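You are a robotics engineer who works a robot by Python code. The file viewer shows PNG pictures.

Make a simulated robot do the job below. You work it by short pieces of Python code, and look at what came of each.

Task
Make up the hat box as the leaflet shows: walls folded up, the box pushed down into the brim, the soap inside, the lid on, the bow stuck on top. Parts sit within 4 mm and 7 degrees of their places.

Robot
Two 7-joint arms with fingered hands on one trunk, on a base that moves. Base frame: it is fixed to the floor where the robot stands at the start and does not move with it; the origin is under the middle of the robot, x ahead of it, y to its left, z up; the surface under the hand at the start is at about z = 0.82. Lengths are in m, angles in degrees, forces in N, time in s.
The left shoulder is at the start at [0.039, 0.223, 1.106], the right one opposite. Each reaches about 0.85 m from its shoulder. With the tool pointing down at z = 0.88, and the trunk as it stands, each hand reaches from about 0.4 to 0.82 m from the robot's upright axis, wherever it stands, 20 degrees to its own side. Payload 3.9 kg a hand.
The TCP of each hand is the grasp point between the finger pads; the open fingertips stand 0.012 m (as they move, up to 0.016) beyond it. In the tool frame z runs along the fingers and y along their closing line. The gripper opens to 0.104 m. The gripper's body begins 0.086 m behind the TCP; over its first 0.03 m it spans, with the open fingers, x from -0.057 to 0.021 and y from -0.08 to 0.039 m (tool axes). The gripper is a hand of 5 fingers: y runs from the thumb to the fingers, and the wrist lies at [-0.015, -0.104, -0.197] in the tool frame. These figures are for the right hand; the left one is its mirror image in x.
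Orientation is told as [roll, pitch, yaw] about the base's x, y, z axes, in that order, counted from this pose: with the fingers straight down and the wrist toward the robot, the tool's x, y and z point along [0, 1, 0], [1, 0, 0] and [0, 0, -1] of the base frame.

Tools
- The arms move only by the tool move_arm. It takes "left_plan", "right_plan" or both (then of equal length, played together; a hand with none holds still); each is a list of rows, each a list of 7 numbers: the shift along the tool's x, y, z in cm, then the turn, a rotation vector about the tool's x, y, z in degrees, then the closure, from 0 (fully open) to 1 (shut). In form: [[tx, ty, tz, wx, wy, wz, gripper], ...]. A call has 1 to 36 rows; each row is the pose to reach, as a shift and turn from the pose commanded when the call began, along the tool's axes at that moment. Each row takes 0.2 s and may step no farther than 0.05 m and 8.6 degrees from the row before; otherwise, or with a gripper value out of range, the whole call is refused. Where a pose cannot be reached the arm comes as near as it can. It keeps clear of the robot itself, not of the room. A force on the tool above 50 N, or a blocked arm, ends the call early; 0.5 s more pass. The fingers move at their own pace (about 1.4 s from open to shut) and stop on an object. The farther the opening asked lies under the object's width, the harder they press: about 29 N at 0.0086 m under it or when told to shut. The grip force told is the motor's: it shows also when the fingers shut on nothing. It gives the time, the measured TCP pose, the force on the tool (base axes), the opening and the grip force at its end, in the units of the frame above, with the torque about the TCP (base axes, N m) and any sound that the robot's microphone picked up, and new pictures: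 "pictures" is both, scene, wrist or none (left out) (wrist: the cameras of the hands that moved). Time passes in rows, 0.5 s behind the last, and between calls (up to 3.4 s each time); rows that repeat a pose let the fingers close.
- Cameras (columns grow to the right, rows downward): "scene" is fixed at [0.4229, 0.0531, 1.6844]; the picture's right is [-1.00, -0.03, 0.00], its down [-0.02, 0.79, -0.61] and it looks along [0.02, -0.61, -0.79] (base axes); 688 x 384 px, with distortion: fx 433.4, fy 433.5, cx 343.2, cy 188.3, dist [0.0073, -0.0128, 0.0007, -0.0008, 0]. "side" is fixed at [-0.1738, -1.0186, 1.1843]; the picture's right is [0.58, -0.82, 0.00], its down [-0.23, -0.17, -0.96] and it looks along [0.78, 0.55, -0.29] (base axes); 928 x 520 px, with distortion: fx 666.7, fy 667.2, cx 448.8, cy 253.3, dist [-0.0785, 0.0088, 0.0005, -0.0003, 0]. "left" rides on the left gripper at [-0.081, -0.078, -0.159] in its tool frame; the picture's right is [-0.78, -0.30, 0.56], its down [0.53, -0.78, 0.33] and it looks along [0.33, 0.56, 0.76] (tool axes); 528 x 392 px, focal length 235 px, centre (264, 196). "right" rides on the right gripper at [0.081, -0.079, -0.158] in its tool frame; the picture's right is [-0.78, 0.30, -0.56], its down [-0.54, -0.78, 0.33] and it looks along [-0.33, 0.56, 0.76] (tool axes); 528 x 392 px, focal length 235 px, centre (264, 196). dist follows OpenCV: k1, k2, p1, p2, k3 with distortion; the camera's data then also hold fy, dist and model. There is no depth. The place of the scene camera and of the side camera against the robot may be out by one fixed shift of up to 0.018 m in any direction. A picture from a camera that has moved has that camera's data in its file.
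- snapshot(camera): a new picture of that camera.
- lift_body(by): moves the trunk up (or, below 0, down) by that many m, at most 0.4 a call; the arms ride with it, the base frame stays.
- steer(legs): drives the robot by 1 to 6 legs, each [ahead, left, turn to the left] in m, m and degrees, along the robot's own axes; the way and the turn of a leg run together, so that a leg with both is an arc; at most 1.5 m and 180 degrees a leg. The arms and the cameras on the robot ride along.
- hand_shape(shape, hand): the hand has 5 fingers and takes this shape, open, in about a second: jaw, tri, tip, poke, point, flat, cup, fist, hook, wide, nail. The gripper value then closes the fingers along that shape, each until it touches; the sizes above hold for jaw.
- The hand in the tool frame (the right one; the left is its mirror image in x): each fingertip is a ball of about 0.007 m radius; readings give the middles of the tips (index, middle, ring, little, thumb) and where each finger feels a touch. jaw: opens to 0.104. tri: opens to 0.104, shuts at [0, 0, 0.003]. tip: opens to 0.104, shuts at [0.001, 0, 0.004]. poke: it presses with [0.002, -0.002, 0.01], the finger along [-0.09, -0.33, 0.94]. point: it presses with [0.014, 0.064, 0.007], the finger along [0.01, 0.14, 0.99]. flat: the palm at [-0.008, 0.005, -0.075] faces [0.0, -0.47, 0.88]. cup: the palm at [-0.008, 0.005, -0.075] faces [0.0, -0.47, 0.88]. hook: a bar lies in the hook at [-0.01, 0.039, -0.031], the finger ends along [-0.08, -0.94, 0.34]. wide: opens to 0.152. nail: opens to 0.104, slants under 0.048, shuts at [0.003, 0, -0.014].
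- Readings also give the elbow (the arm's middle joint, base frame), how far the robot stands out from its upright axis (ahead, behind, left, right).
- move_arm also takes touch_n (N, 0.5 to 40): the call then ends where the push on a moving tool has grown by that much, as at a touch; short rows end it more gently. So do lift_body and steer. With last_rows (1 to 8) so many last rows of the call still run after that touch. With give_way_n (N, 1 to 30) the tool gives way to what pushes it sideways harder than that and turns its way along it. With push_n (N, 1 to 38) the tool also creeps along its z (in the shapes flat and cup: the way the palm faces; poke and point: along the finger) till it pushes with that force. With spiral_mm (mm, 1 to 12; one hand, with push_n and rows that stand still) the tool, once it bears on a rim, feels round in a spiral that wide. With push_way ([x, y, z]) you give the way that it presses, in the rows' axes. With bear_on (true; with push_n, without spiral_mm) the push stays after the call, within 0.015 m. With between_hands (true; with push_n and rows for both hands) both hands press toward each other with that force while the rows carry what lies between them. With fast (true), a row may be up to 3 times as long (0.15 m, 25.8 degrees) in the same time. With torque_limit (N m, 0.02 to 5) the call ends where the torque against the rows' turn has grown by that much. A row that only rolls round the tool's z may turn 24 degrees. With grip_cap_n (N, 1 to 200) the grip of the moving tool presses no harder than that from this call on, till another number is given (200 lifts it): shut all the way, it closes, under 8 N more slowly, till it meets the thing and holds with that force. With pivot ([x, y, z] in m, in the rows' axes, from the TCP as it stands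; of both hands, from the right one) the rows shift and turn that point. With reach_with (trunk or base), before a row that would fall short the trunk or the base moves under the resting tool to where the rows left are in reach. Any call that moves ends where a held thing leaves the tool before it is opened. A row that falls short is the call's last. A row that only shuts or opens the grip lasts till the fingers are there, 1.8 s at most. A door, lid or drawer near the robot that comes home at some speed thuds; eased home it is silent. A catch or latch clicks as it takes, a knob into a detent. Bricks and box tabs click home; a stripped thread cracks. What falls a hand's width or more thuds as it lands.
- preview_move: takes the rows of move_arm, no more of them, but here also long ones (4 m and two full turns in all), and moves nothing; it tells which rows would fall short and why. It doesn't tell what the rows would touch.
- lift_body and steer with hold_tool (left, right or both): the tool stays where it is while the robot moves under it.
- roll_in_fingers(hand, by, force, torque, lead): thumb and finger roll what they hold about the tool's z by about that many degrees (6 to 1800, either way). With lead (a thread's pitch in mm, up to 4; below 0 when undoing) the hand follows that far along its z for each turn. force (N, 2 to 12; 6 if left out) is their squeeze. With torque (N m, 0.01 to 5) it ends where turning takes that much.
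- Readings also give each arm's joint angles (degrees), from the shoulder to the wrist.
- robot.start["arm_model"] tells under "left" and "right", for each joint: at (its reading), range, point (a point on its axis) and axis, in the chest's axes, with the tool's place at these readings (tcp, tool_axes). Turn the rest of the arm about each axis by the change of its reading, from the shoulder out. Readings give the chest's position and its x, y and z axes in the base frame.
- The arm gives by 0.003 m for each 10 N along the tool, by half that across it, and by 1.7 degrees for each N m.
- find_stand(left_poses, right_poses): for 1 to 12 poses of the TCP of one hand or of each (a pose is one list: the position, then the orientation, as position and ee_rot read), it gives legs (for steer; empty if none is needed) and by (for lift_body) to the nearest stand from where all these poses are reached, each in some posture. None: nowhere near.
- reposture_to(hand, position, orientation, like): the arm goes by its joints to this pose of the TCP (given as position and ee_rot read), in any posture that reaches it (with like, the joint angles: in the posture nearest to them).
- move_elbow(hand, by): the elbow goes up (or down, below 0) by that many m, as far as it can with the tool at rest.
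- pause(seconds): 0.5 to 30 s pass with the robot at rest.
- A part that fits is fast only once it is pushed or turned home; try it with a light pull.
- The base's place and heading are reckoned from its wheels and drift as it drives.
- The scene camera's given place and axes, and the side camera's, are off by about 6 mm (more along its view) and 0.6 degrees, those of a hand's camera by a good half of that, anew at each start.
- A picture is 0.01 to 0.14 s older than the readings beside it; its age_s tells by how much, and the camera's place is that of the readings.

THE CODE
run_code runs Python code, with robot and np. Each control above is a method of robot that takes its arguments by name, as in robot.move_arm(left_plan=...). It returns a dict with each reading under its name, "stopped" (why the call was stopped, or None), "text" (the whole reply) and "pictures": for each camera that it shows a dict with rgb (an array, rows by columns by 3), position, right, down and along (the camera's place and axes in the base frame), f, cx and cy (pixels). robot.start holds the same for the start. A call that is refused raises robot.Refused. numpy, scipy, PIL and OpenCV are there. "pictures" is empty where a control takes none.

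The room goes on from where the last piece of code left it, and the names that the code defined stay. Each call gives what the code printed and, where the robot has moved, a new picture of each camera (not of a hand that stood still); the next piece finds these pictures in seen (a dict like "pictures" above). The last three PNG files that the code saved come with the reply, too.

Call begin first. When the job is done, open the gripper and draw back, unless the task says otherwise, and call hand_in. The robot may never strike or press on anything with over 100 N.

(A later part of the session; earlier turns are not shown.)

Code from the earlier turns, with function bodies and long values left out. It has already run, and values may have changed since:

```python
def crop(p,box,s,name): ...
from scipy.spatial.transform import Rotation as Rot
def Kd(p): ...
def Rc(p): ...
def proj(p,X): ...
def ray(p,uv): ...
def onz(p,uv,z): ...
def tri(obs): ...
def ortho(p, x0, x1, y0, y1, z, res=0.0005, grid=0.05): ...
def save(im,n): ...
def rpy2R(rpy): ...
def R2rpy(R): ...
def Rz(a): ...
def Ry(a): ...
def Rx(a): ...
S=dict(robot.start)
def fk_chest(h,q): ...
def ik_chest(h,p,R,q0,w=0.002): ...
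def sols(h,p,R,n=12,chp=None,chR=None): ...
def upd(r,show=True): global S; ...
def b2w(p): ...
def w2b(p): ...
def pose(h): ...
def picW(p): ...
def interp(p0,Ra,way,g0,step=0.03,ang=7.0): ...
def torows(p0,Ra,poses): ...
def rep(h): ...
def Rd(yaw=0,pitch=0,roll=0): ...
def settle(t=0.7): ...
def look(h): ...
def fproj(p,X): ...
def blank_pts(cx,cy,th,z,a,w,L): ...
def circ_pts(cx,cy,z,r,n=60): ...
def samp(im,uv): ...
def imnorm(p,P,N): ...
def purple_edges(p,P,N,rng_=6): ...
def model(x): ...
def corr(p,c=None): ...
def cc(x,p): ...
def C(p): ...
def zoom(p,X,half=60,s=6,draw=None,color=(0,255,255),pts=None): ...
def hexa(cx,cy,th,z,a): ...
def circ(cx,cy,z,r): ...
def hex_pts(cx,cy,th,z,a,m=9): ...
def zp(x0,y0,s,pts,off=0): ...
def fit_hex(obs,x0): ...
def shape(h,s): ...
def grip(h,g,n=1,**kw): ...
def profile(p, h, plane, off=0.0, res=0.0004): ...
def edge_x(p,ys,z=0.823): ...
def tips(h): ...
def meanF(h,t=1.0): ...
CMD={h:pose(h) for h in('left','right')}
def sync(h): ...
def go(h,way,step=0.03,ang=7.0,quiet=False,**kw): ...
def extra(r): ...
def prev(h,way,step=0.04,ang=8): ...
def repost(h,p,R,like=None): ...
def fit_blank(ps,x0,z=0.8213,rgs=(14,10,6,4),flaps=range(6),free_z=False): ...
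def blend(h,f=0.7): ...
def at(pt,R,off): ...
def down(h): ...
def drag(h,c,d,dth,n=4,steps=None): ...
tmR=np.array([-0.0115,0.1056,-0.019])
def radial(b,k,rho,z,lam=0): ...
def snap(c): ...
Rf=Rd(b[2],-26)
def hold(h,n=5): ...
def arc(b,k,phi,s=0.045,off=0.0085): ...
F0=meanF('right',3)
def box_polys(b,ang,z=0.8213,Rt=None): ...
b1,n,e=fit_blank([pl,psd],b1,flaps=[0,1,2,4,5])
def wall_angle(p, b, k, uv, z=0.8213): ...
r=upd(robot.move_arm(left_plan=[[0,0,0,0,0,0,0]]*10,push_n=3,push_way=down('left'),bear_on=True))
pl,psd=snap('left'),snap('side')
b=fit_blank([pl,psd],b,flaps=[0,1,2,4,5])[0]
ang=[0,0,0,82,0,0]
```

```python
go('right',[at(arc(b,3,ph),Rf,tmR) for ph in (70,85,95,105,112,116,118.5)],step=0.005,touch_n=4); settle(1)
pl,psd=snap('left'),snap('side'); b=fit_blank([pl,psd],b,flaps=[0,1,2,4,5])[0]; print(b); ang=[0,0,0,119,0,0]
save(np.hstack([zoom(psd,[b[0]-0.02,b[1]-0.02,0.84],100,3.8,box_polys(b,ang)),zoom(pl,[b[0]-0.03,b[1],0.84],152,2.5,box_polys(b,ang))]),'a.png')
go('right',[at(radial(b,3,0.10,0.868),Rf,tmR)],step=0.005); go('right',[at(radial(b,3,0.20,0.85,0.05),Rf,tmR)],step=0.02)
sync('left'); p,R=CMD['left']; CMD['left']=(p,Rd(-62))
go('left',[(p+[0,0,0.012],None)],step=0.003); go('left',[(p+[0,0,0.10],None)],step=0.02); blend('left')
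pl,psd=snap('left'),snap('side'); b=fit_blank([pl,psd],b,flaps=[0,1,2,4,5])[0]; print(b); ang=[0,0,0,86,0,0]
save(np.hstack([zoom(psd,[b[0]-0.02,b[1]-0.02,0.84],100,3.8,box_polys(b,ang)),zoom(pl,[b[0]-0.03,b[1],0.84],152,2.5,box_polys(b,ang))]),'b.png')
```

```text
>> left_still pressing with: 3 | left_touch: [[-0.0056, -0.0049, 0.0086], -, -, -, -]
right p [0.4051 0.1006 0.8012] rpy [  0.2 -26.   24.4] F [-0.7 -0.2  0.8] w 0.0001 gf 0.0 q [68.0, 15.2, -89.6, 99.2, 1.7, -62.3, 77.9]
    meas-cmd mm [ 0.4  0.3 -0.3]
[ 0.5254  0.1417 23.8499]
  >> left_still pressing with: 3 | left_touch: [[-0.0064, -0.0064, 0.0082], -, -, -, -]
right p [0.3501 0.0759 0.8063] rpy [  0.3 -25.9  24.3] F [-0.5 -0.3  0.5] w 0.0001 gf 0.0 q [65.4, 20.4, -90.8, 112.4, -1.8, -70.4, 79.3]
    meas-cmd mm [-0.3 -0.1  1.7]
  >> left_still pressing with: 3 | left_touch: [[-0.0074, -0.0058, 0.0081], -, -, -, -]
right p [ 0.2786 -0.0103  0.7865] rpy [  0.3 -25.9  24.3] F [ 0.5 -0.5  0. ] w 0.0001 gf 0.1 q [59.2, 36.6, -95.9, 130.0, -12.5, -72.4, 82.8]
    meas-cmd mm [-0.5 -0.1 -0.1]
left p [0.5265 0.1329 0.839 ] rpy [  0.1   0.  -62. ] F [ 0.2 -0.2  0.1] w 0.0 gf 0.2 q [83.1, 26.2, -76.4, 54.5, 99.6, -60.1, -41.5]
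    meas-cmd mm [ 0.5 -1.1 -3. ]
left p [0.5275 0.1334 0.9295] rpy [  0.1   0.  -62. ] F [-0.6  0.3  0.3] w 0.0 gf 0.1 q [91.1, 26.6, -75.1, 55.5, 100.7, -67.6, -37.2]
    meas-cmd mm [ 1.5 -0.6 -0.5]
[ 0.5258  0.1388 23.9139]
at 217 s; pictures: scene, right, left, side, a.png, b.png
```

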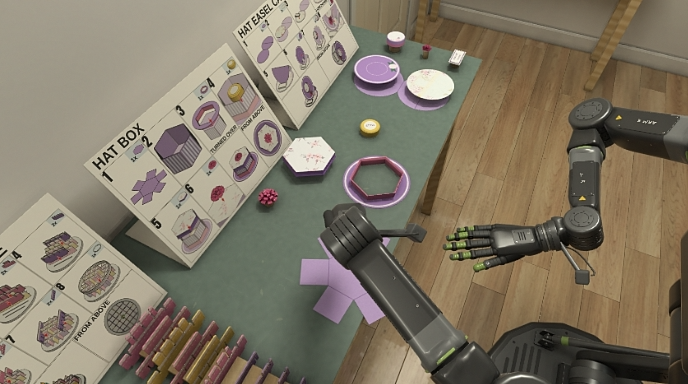

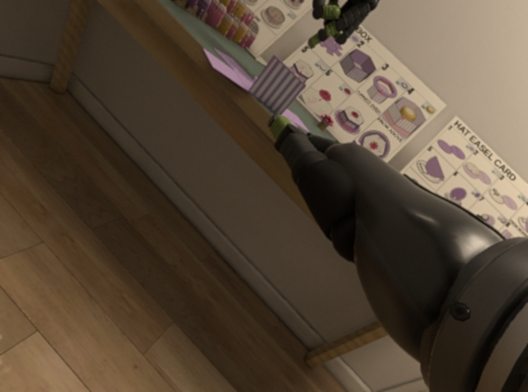

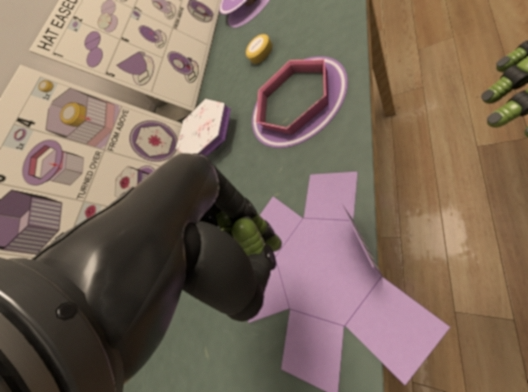

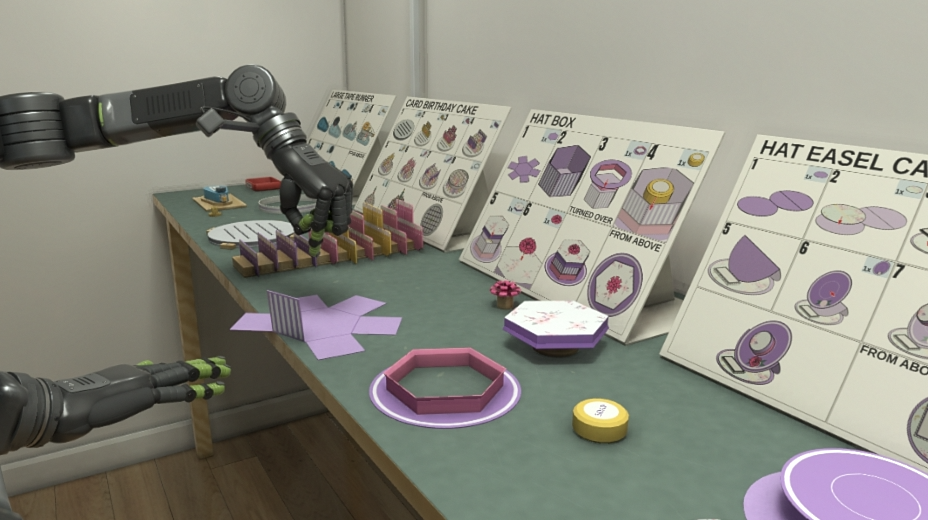

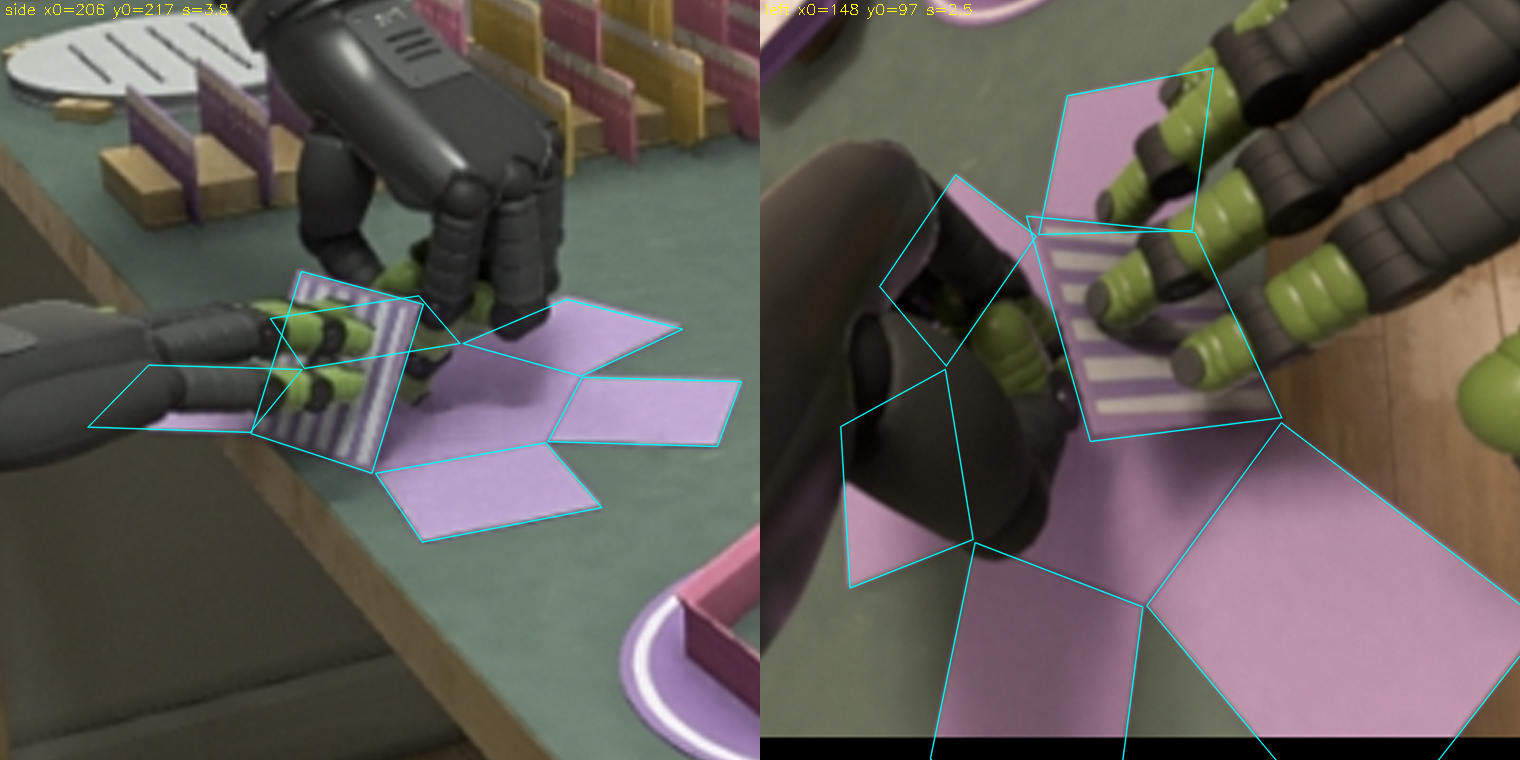

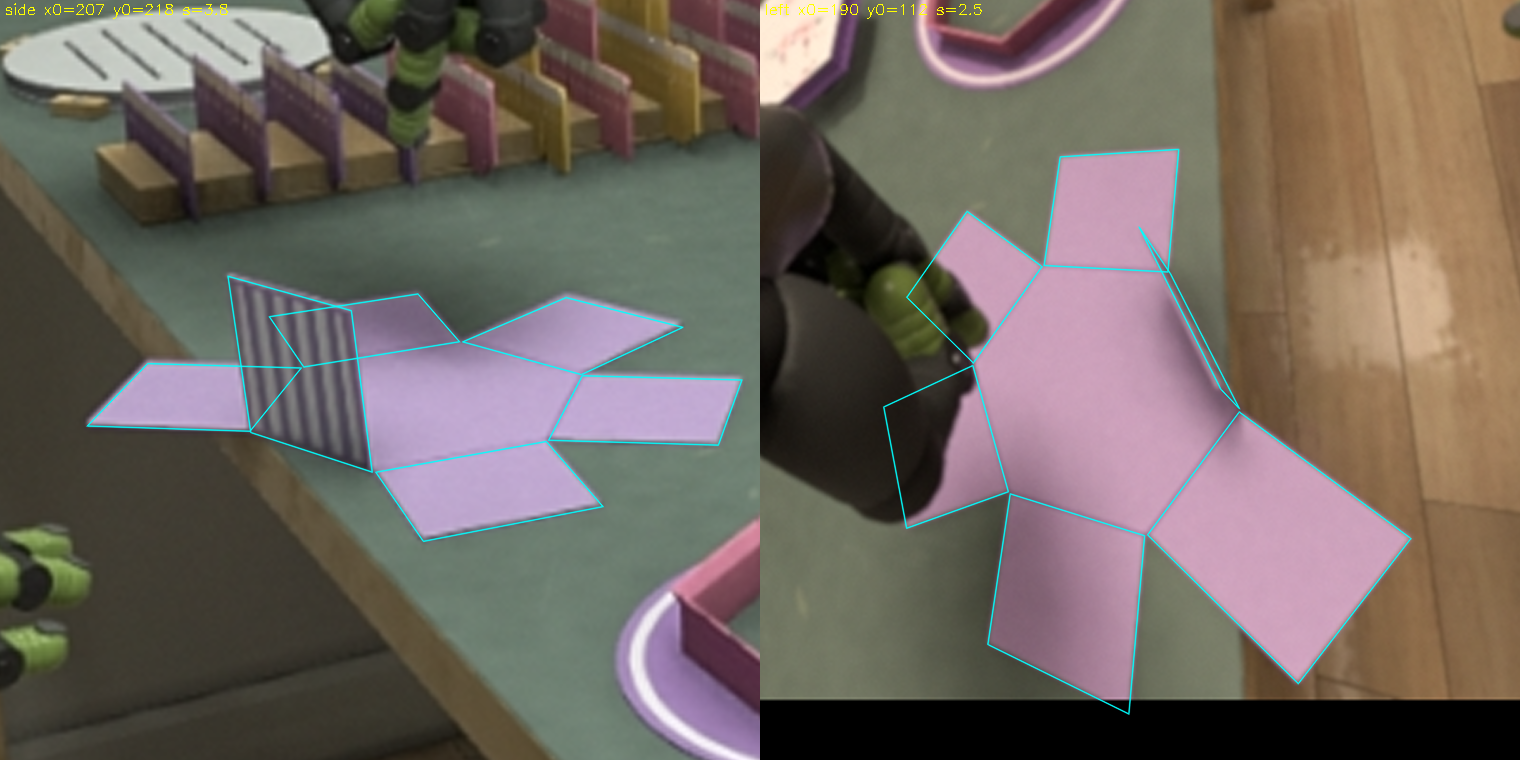

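```python
shape('left','tri'); grip('left',0.66)
def wallpose(b,k,h=0.052,lam=-0.010,ang=87):
    yaw=(b[2]+60*k-180+180)%360-180
    return radial(b,k,0.0541+(h-0.004)/np.tan(np.radians(ang)),0.8213+h,lam),Rd(yaw)
p,R=wallpose(b,3)
go('left',[([0.50,0.14,0.94],Rd(-20)),(p+[0,0,0.05],R)]); blend('left'); print(S['left_fingertips'])
go('left',[(p+[0,0,0.02],R)],step=0.01); blend('left')
go('left',[(p,R)],step=0.005,touch_n=3); settle()
pl,psd=snap('left'),snap('side'); ang=[0,0,0,86,0,0]
save(np.hstack([zoom(psd,[b[0]-0.02,b[1]-0.02,0.86],100,3.8,box_polys(b,ang)),zoom(pl,[b[0]-0.03,b[1],0.86],152,2.5,box_polys(b,ang))]),'a.png')
```

```text
>> left_mean force: [-0.17, 0.1, -0.1] | right_mean force: [-0.03, 0.09, 0.15]
left p [0.4701 0.1264 0.922 ] rpy [-0.3  0.1 23.9] F [0.6 0.2 0.2] w 0.0351 gf 0.0 q [97.9, 27.8, -90.5, 91.2, 54.9, -88.5, 87.8]
    meas-cmd mm [ 0.1  1.4 -1.3]
[[-0.0088, 0.0239, 0.0042], [0.0087, 0.0235, 0.0038], [0.0253, -0.0069, -0.055], [0.0355, -0.0077, -0.0622], [0.0003, -0.0264, 0.0025]]
left p [0.4686 0.1238 0.8925] rpy [-0.3  0.1 23.7] F [-0.7  0.1  0.4] w 0.0351 gf 0.0 q [95.7, 27.6, -92.7, 91.4, 52.8, -86.0, 89.9]
    meas-cmd mm [-1.4 -1.2 -0.8]
left p [0.4708 0.1255 0.8737] rpy [ 0.2  0.1 23.8] F [ 0.4  0.1 -0.4] w 0.0351 gf 0.1 q [94.0, 27.0, -93.4, 90.1, 51.4, -84.9, 89.9]
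    meas-cmd mm [0.8 0.5 0.4]
at 227 s; pictures: scene, left, side, a.png
```

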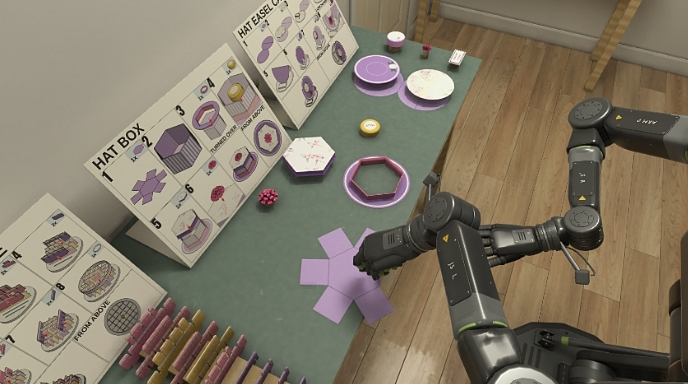

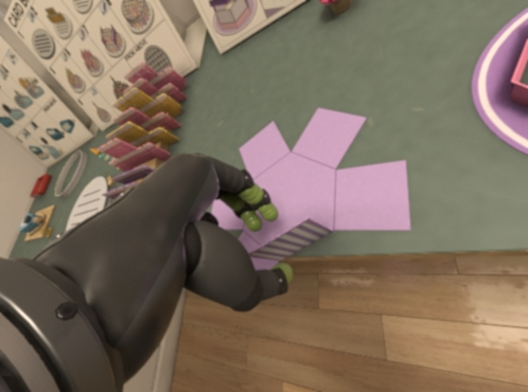

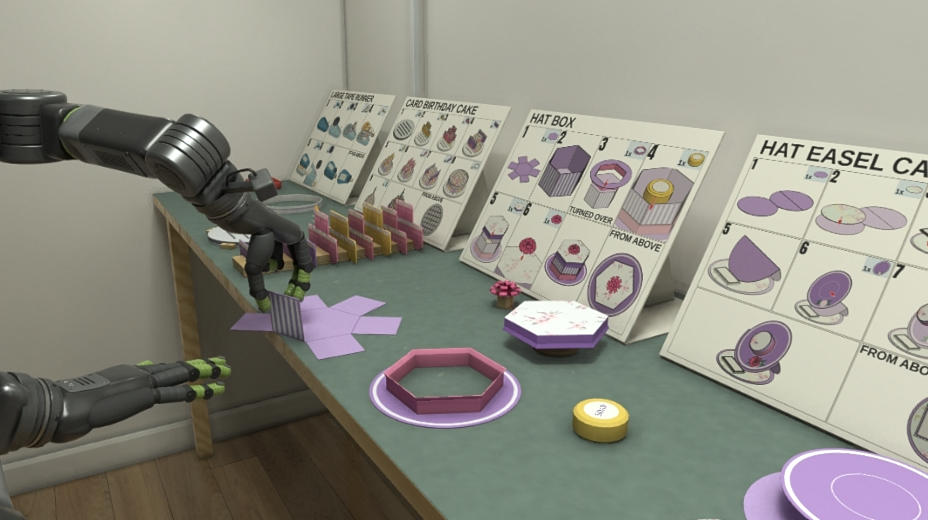

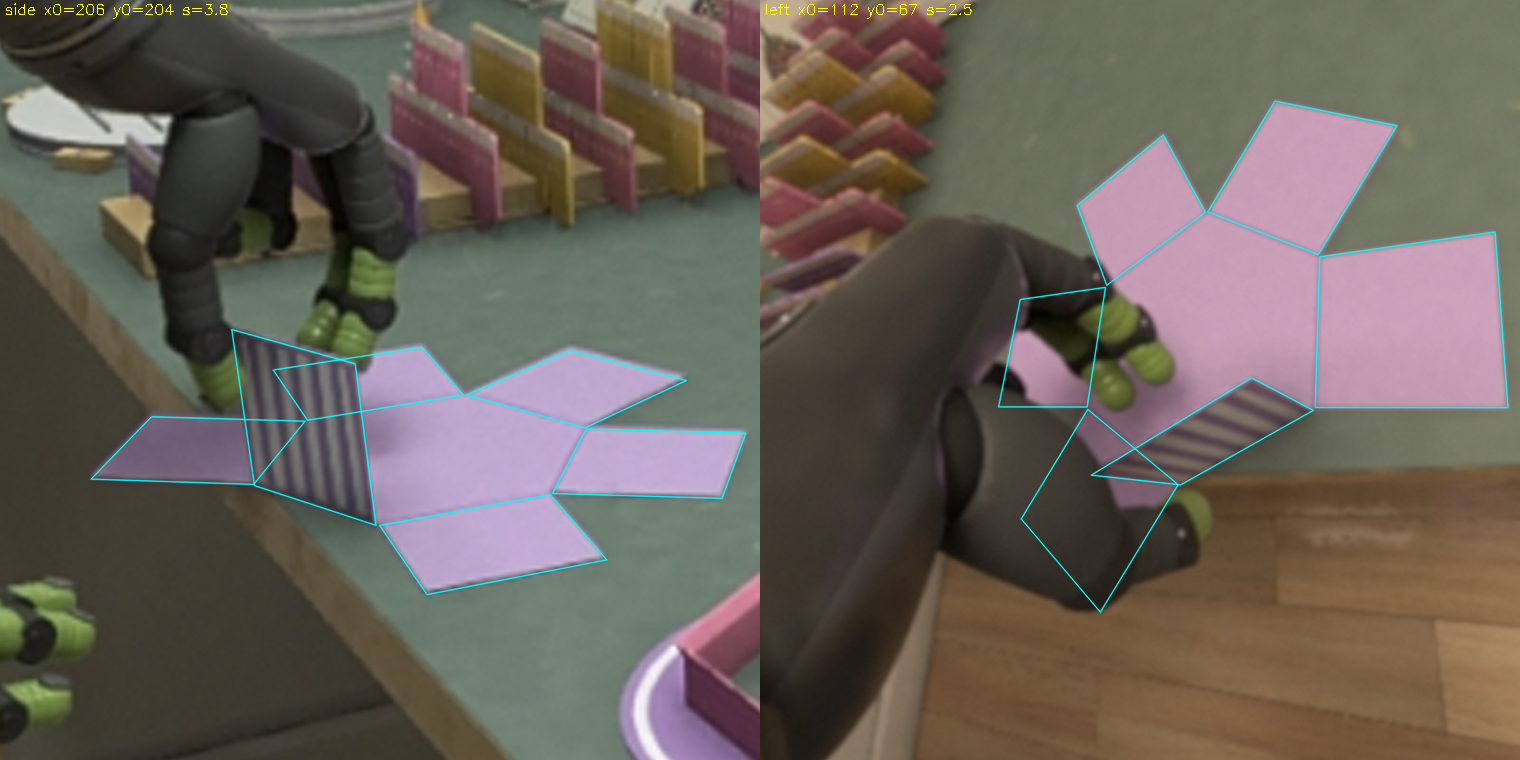

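```python
grip('left',0.85,grip_cap_n=12); r=grip('left',1.0,3,grip_cap_n=12); rep('left'); print(S['left_fingertips'])
pl,psd=snap('left'),snap('side'); b1=fit_blank([pl,psd],b,flaps=[0,1,2,4,5]); print(b1); b1=b1[0]; ang=[0,0,0,88,0,0]
save(np.hstack([zoom(psd,[b[0]-0.02,b[1]-0.02,0.86],100,3.8,box_polys(b1,ang)),zoom(pl,[b[0]-0.03,b[1],0.86],152,2.5,box_polys(b1,ang))]),'a.png')
```

```text
>> left_mean force: [0.01, -0.03, 0.01] | right_mean force: [0.22, -0.03, 0.01]
  >> left_mean force: [0.04, 0.01, 0.36] | left_touch: [[-0.0075, 0.0002, 0.0031], [0.0088, 0.0012, 0.0024], -, -, [0.0, -0.0002, 0.0026]] | right_mean force: [-0.13, 0.09, 0.09]
left p [0.4713 0.1248 0.8724] rpy [ 0.2  0.1 23.8] F [-0.6 -0.5  0.2] w 0.0002 gf 12.0 q [93.9, 27.1, -93.4, 90.2, 51.3, -84.9, 90.0]
[[-0.008, 0.0047, 0.0047], [0.0094, 0.0059, 0.0036], [0.0251, -0.0071, -0.0605], [0.036, -0.007, -0.0655], [-0.0003, -0.005, 0.0022]]
(array([ 0.5228,  0.1365, 22.1476]), 124, np.float64(0.470226788326765))
at 230 s; pictures: scene, left, side, a.png
```

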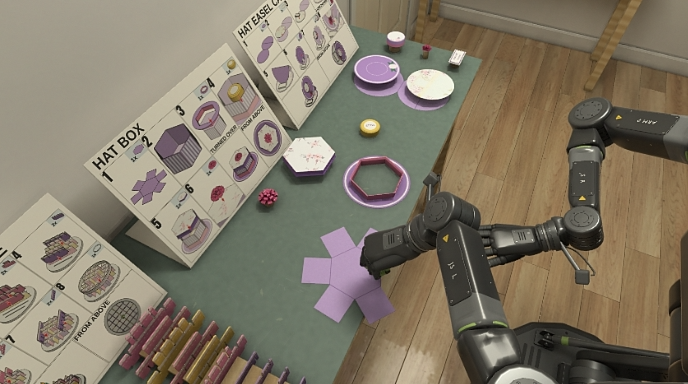

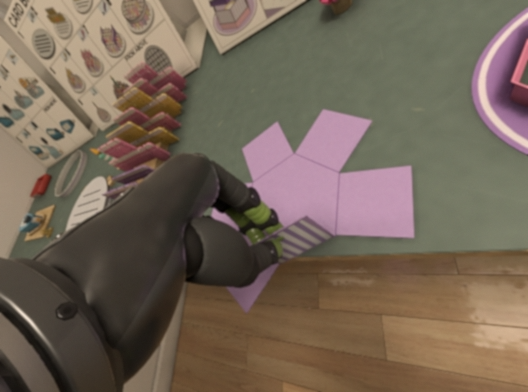

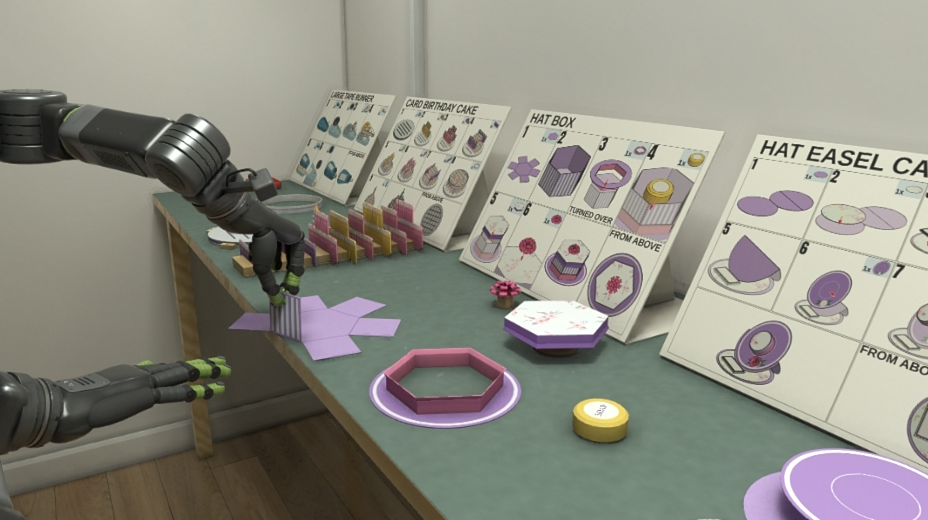

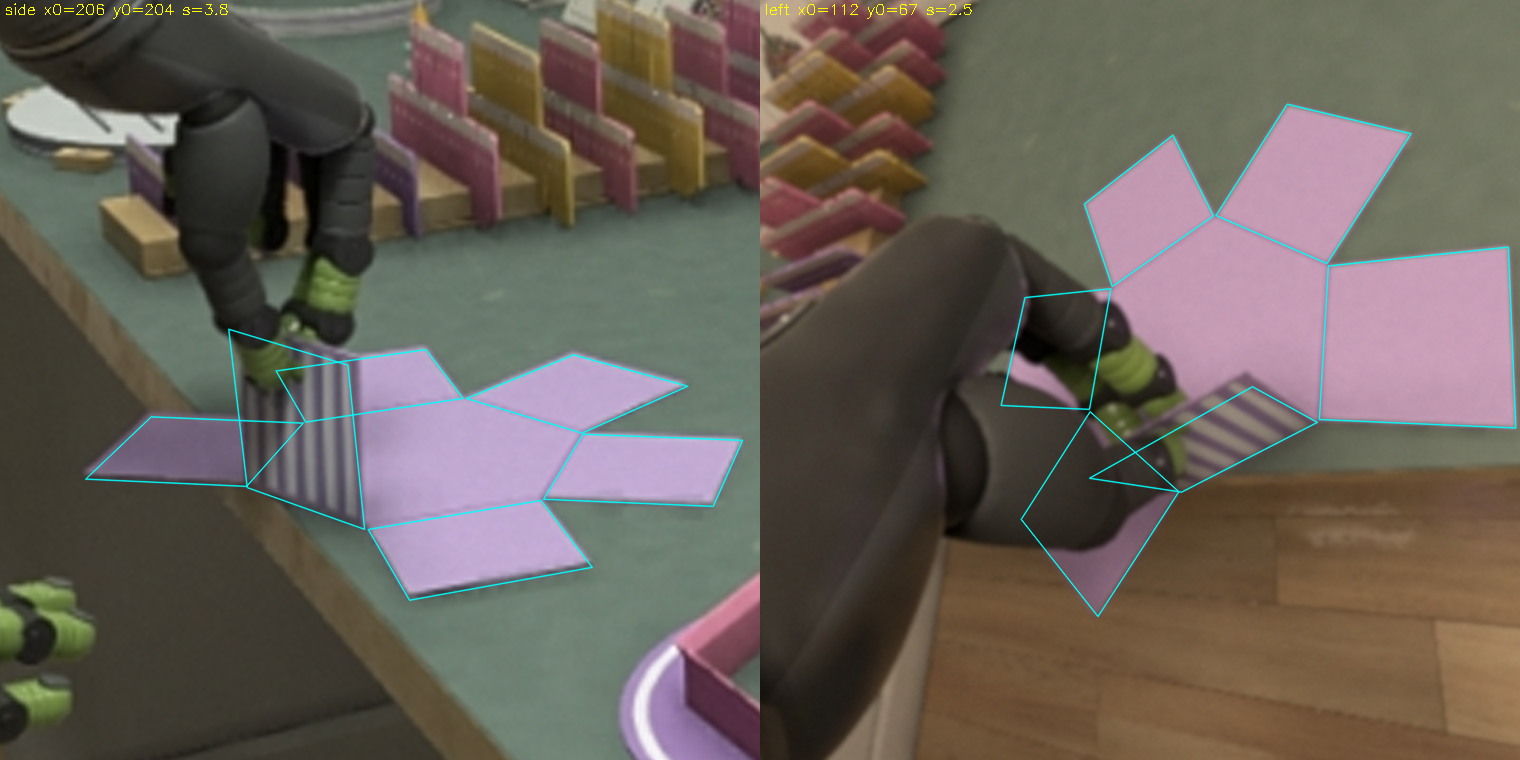

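```python
def carry(h,b,b2,lift=0.003,dz_end=0.0):
    p,R=CMD[h]; dth=b2[2]-b[2]; c=np.r_[b[:2],0]; d=np.r_[b2[:2]-b[:2],0]; m=int(max(abs(dth)/4,np.linalg.norm(d)/0.008,2))
    way=[(p+[0,0,lift],R,None,2)]+[(c+d*f+Rz(dth*f)@(p-c)+[0,0,lift],Rz(dth*f)@R) for f in np.arange(1,m+1)/m]
    way+=[(None,None,None,2),(way[-1][0]+[0,0,dz_end-lift],None,None,3)]
    return go(h,way)
b=b1; tgt=np.array([0.525,0.135,15-60.])
carry('left',b,tgt); settle()
pl,psd=snap('left'),snap('side'); b1=fit_blank([pl,psd],tgt,flaps=[0,1,2,4,5]); print(b1); b1=b1[0]; ang=[0,0,0,92,0,0]
save(np.hstack([zoom(psd,[b[0]-0.02,b[1]-0.02,0.86],100,3.8,box_polys(b1,ang)),zoom(pl,[b[0]-0.03,b[1],0.83],152,2.5,box_polys(b1,ang))]),'a.png')
```

```text
>> left_touch: [[-0.008, 0.0009, 0.0041], [0.0087, 0.0011, 0.0032], -, -, [-0.0007, 0.0001, 0.0022]]
left p [0.4947 0.1795 0.8723] rpy [  0.    0.3 -43.1] F [0.4 0.2 0.3] w 0.0002 gf 12.3 q [90.1, 41.0, -87.4, 77.7, 90.9, -51.5, -8.1]
    meas-cmd mm [ 0.8  0.3 -1. ]
(array([  0.5266,   0.1378, -44.116 ]), 118, np.float64(0.6580540174612618))
at 236 s; pictures: scene, left, side, a.png
```

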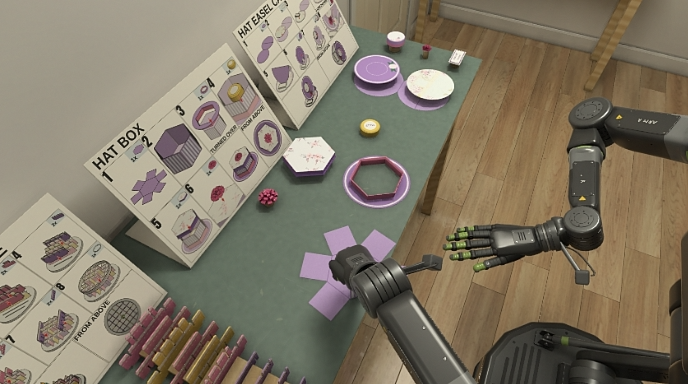

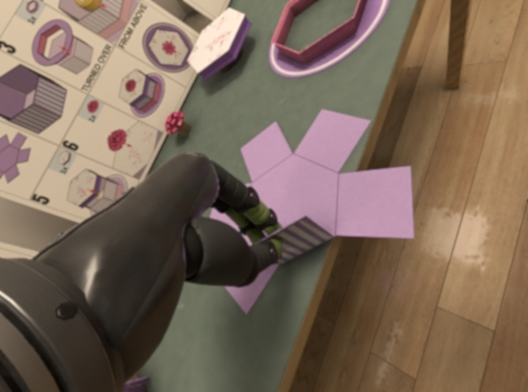

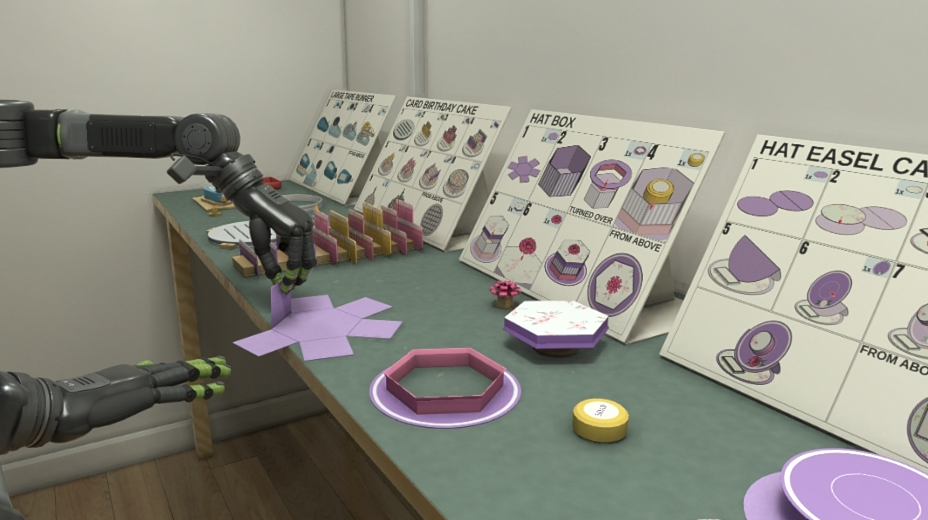

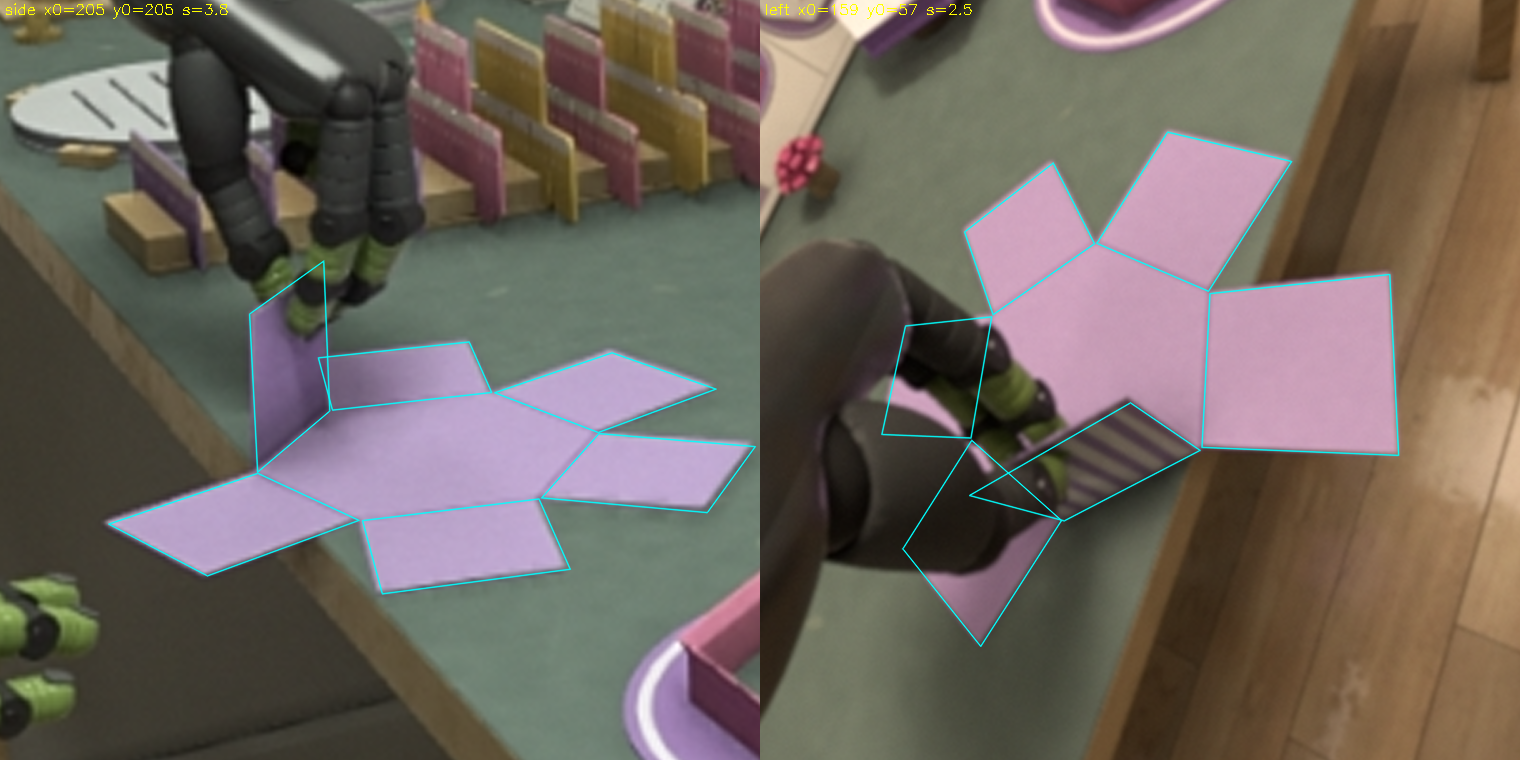

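```python
b=b1; Rf=Rd(23,-26)
def arc(b,k,phi,s=0.045,off=0.0085,lam=0.004):
    f=np.radians(phi); return radial(b,k,0.054+s*np.cos(f)+off*np.sin(f),0.8213+s*np.sin(f)-off*np.cos(f),lam)
def under(b,k,lam=0.004):
    go('right',[at(radial(b,k,0.16,0.802,lam+0.01),Rf,tmR)],step=0.02,quiet=True); blend('right')
    return go('right',[at(radial(b,k,0.135,0.802,lam),Rf,tmR),at(radial(b,k,0.100,0.802,lam),Rf,tmR)],step=0.008,touch_n=4)
def show(b,ang,name='a.png',hand='left',z=0.8213):
    pl,psd=snap(hand),snap('side')
    save(np.hstack([zoom(psd,[b[0]-0.01,b[1]-0.01,0.85],100,3.8,box_polys(b,ang,z)),zoom(pl,[b[0]-0.02,b[1],0.84],152,2.5,box_polys(b,ang,z))]),name); return pl,psd
under(b,4)
go('right',[at(arc(b,4,ph),Rf,tmR) for ph in range(0,61,6)],step=0.005,touch_n=4); settle()
show(b,[0,0,0,92,60,0]);
```

```text
>> left_touch: [[-0.0076, 0.0016, 0.0028], [0.0089, 0.0008, 0.0032], -, -, [-0.0001, -0.0005, 0.0038]]
  >> left_touch: [[-0.0083, 0.0007, 0.0041], [0.0078, 0.0004, 0.0036], -, -, [0.0006, -0.0005, 0.0029]]
right p [0.347  0.0832 0.7376] rpy [  0.1 -25.8  23. ] F [ 0.9 -0.7  0.4] w 0.0001 gf 0.0 q [58.9, 17.4, -94.8, 103.4, -11.3, -66.6, 84.8]
    meas-cmd mm [-0.4 -0.2 -1. ]
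  >> left_touch: [[-0.0087, 0.0011, 0.0048], [0.0081, 0.0012, 0.003], -, -, [-0.0018, -0.0001, 0.0027]]
right p [0.3617 0.0895 0.7922] rpy [  0.  -25.8  23. ] F [ 0.4 -0.7  0.8] w 0.0001 gf 0.1 q [64.3, 17.1, -90.9, 107.1, -3.1, -69.8, 80.2]
    meas-cmd mm [-1.2  1.7 -0.5]
at 244 s; pictures: scene, right, side, a.png
```

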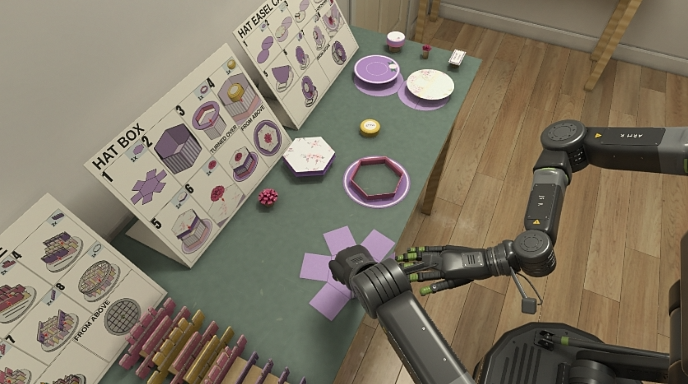

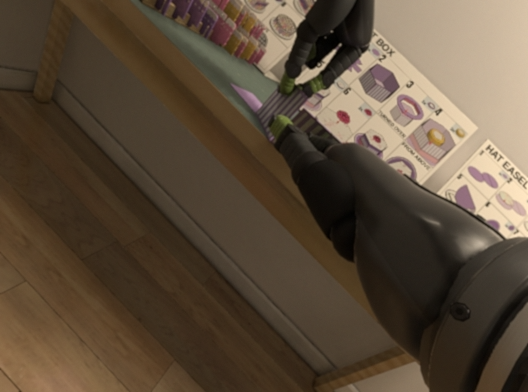

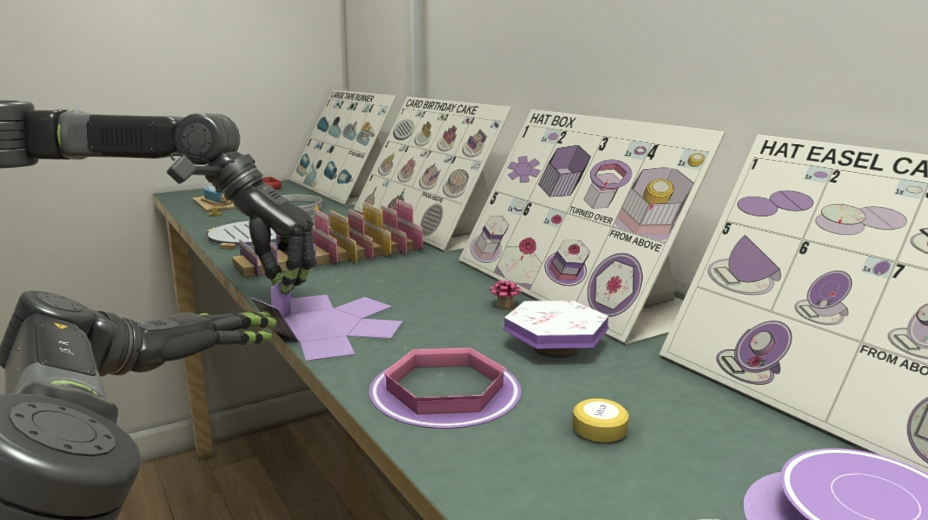

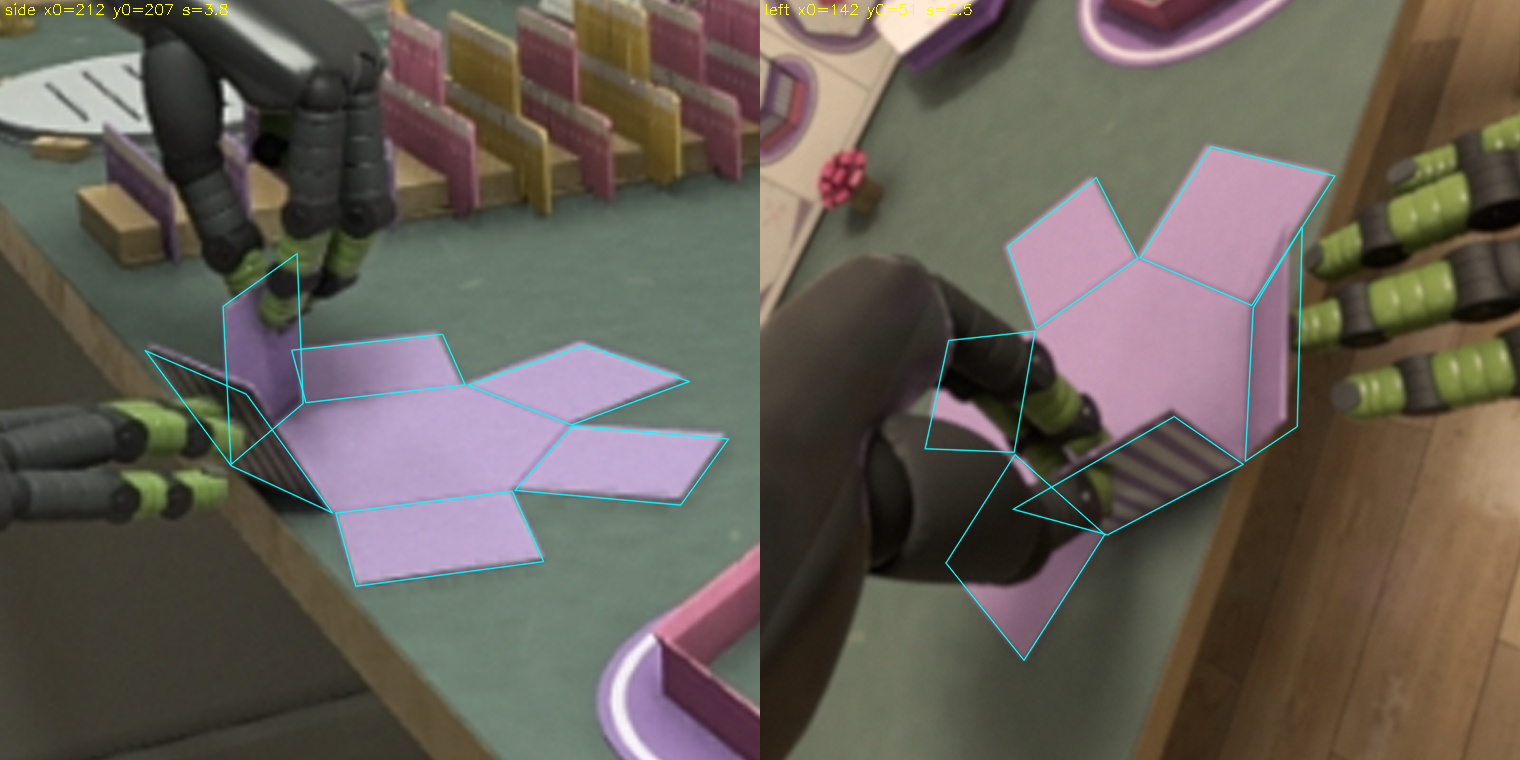

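```python
def lean(h,b,k,deg,z=0.8213):
    # turn the held wall k about its crease; deg>0 = outward
    t=np.radians(b[2]+60*k); ax=np.array([-np.sin(t),np.cos(t),0]); c=radial(b,k,0.054,z)
    Q=Rot.from_rotvec(ax*np.radians(deg)).as_matrix(); p,R=CMD[h]
    return go(h,[(c+Q@(p-c),Q@R,None,3)],quiet=True)
lean('left',b,3,5)
go('right',[at(arc(b,4,ph),Rf,tmR) for ph in (68,76,84,90,96,102,108,113,117)],step=0.004,touch_n=3); settle()
pl,psd=snap('left'),snap('side'); b1=fit_blank([pl,psd],b,flaps=[0,1,2,5]); print(b1); b1=b1[0]
show(b1,[0,0,0,88,118,0]);
```

```text
>> left_touch: [[-0.0091, 0.0007, 0.0035], [0.0081, 0.0007, 0.003], -, -, [-0.0014, 0.0002, 0.0032]]
  >> left_touch: [[-0.0074, 0.001, 0.004], [0.0082, 0.0002, 0.0027], -, -, [-0.0002, -0.0003, 0.0026]]
right p [0.4044 0.0989 0.8015] rpy [ -0.1 -25.9  22.9] F [-1.  -0.8 -0.6] w 0.0001 gf 0.0 q [67.4, 14.5, -89.1, 99.3, 1.1, -64.5, 78.2]
    meas-cmd mm [ 0.5 -0.6 -0.4]
(array([  0.5278,   0.1387, -41.3135]), 105, np.float64(0.3641908357407493))
at 250 s; pictures: scene, right, left, side, a.png
```

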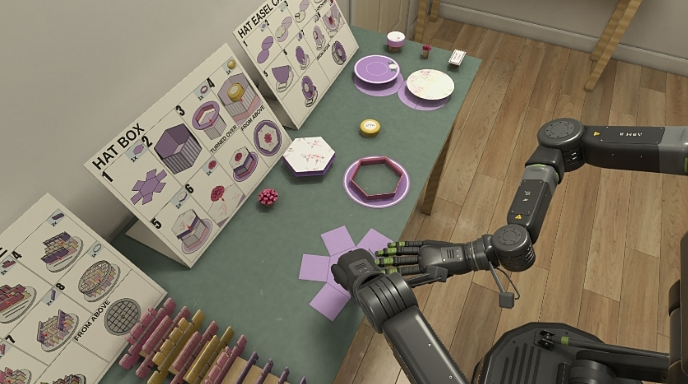

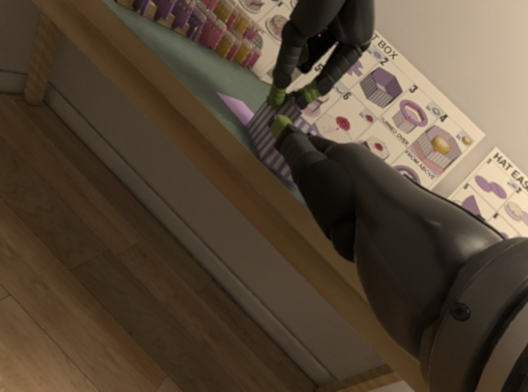

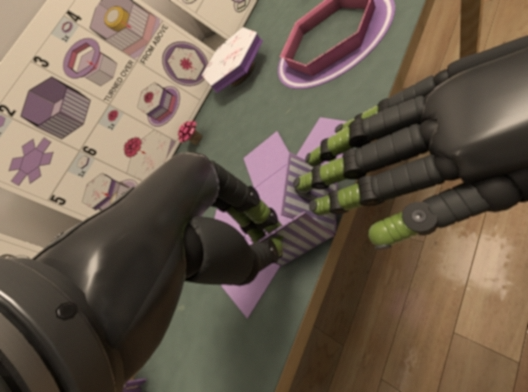

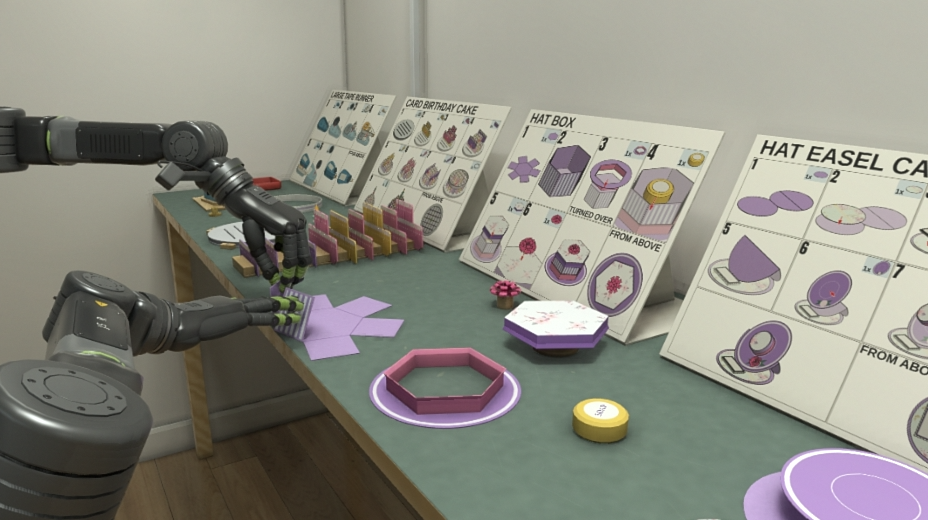

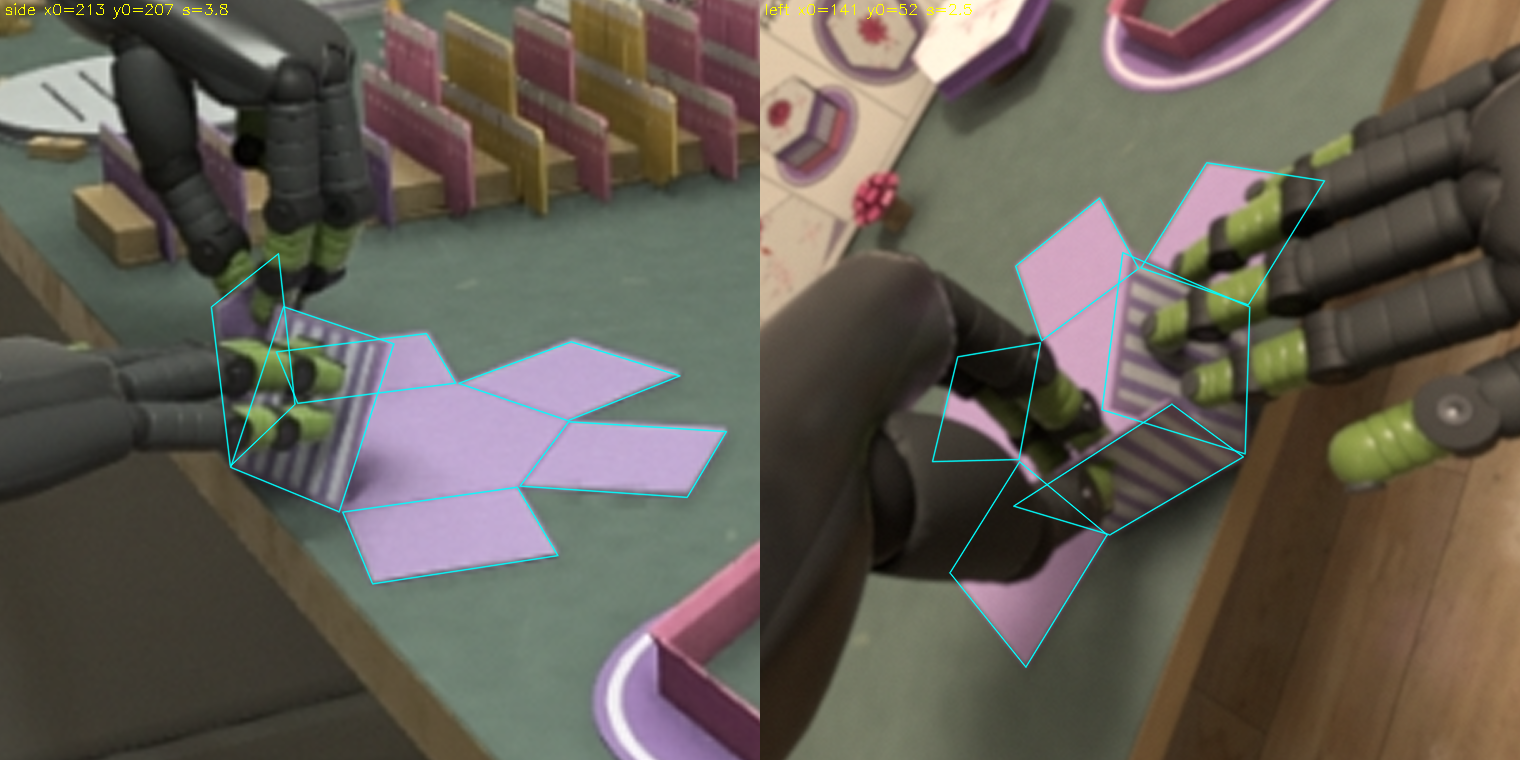

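```python
go('right',[at(arc(b,4,120),Rf,tmR)],step=0.002,touch_n=3,quiet=True)
def retreat(b,k):
    go('right',[at(radial(b,k,0.10,0.868,0.004),Rf,tmR)],step=0.006,quiet=True); go('right',[at(radial(b,k,0.20,0.84,0.05),Rf,tmR)],step=0.02,quiet=True)
def release(h='left',g=0.70,up=0.05):
    grip(h,g); p,R=CMD[h]; go(h,[(p+[0,0,0.025],None)],step=0.008,quiet=True); go(h,[(p+[0,0,up],None)],quiet=True); blend(h)
retreat(b,4); release(); b=b1
pl,psd=snap('left'),snap('side'); b1=fit_blank([pl,psd],b,flaps=[0,1,2,5]); print(b1); b=b1[0]
show(b,[0,0,0,86,86,0]);
```

```text
>> left_touch: [[-0.0084, 0.0005, 0.0045], [0.0083, 0.0011, 0.0036], -, -, [-0.0005, 0.0002, 0.0028]]
  >> left_touch: [[-0.0083, 0.0011, 0.0039], [0.0078, 0.0017, 0.0032], -, -, [0.0003, -0.0001, 0.0024]]
  >> left_touch: [[-0.0081, 0.0009, 0.0041], [0.0079, 0.0012, 0.003], -, -, [-0.0003, -0.0007, 0.0027]]
  >> left_mean force: [0.06, 0.04, 0.09] | right_mean force: [0.14, 0.09, -0.02]
(array([  0.528 ,   0.1371, -41.6782]), 124, np.float64(0.4804466369321235))
at 260 s; pictures: scene, right, left, side, a.png
```

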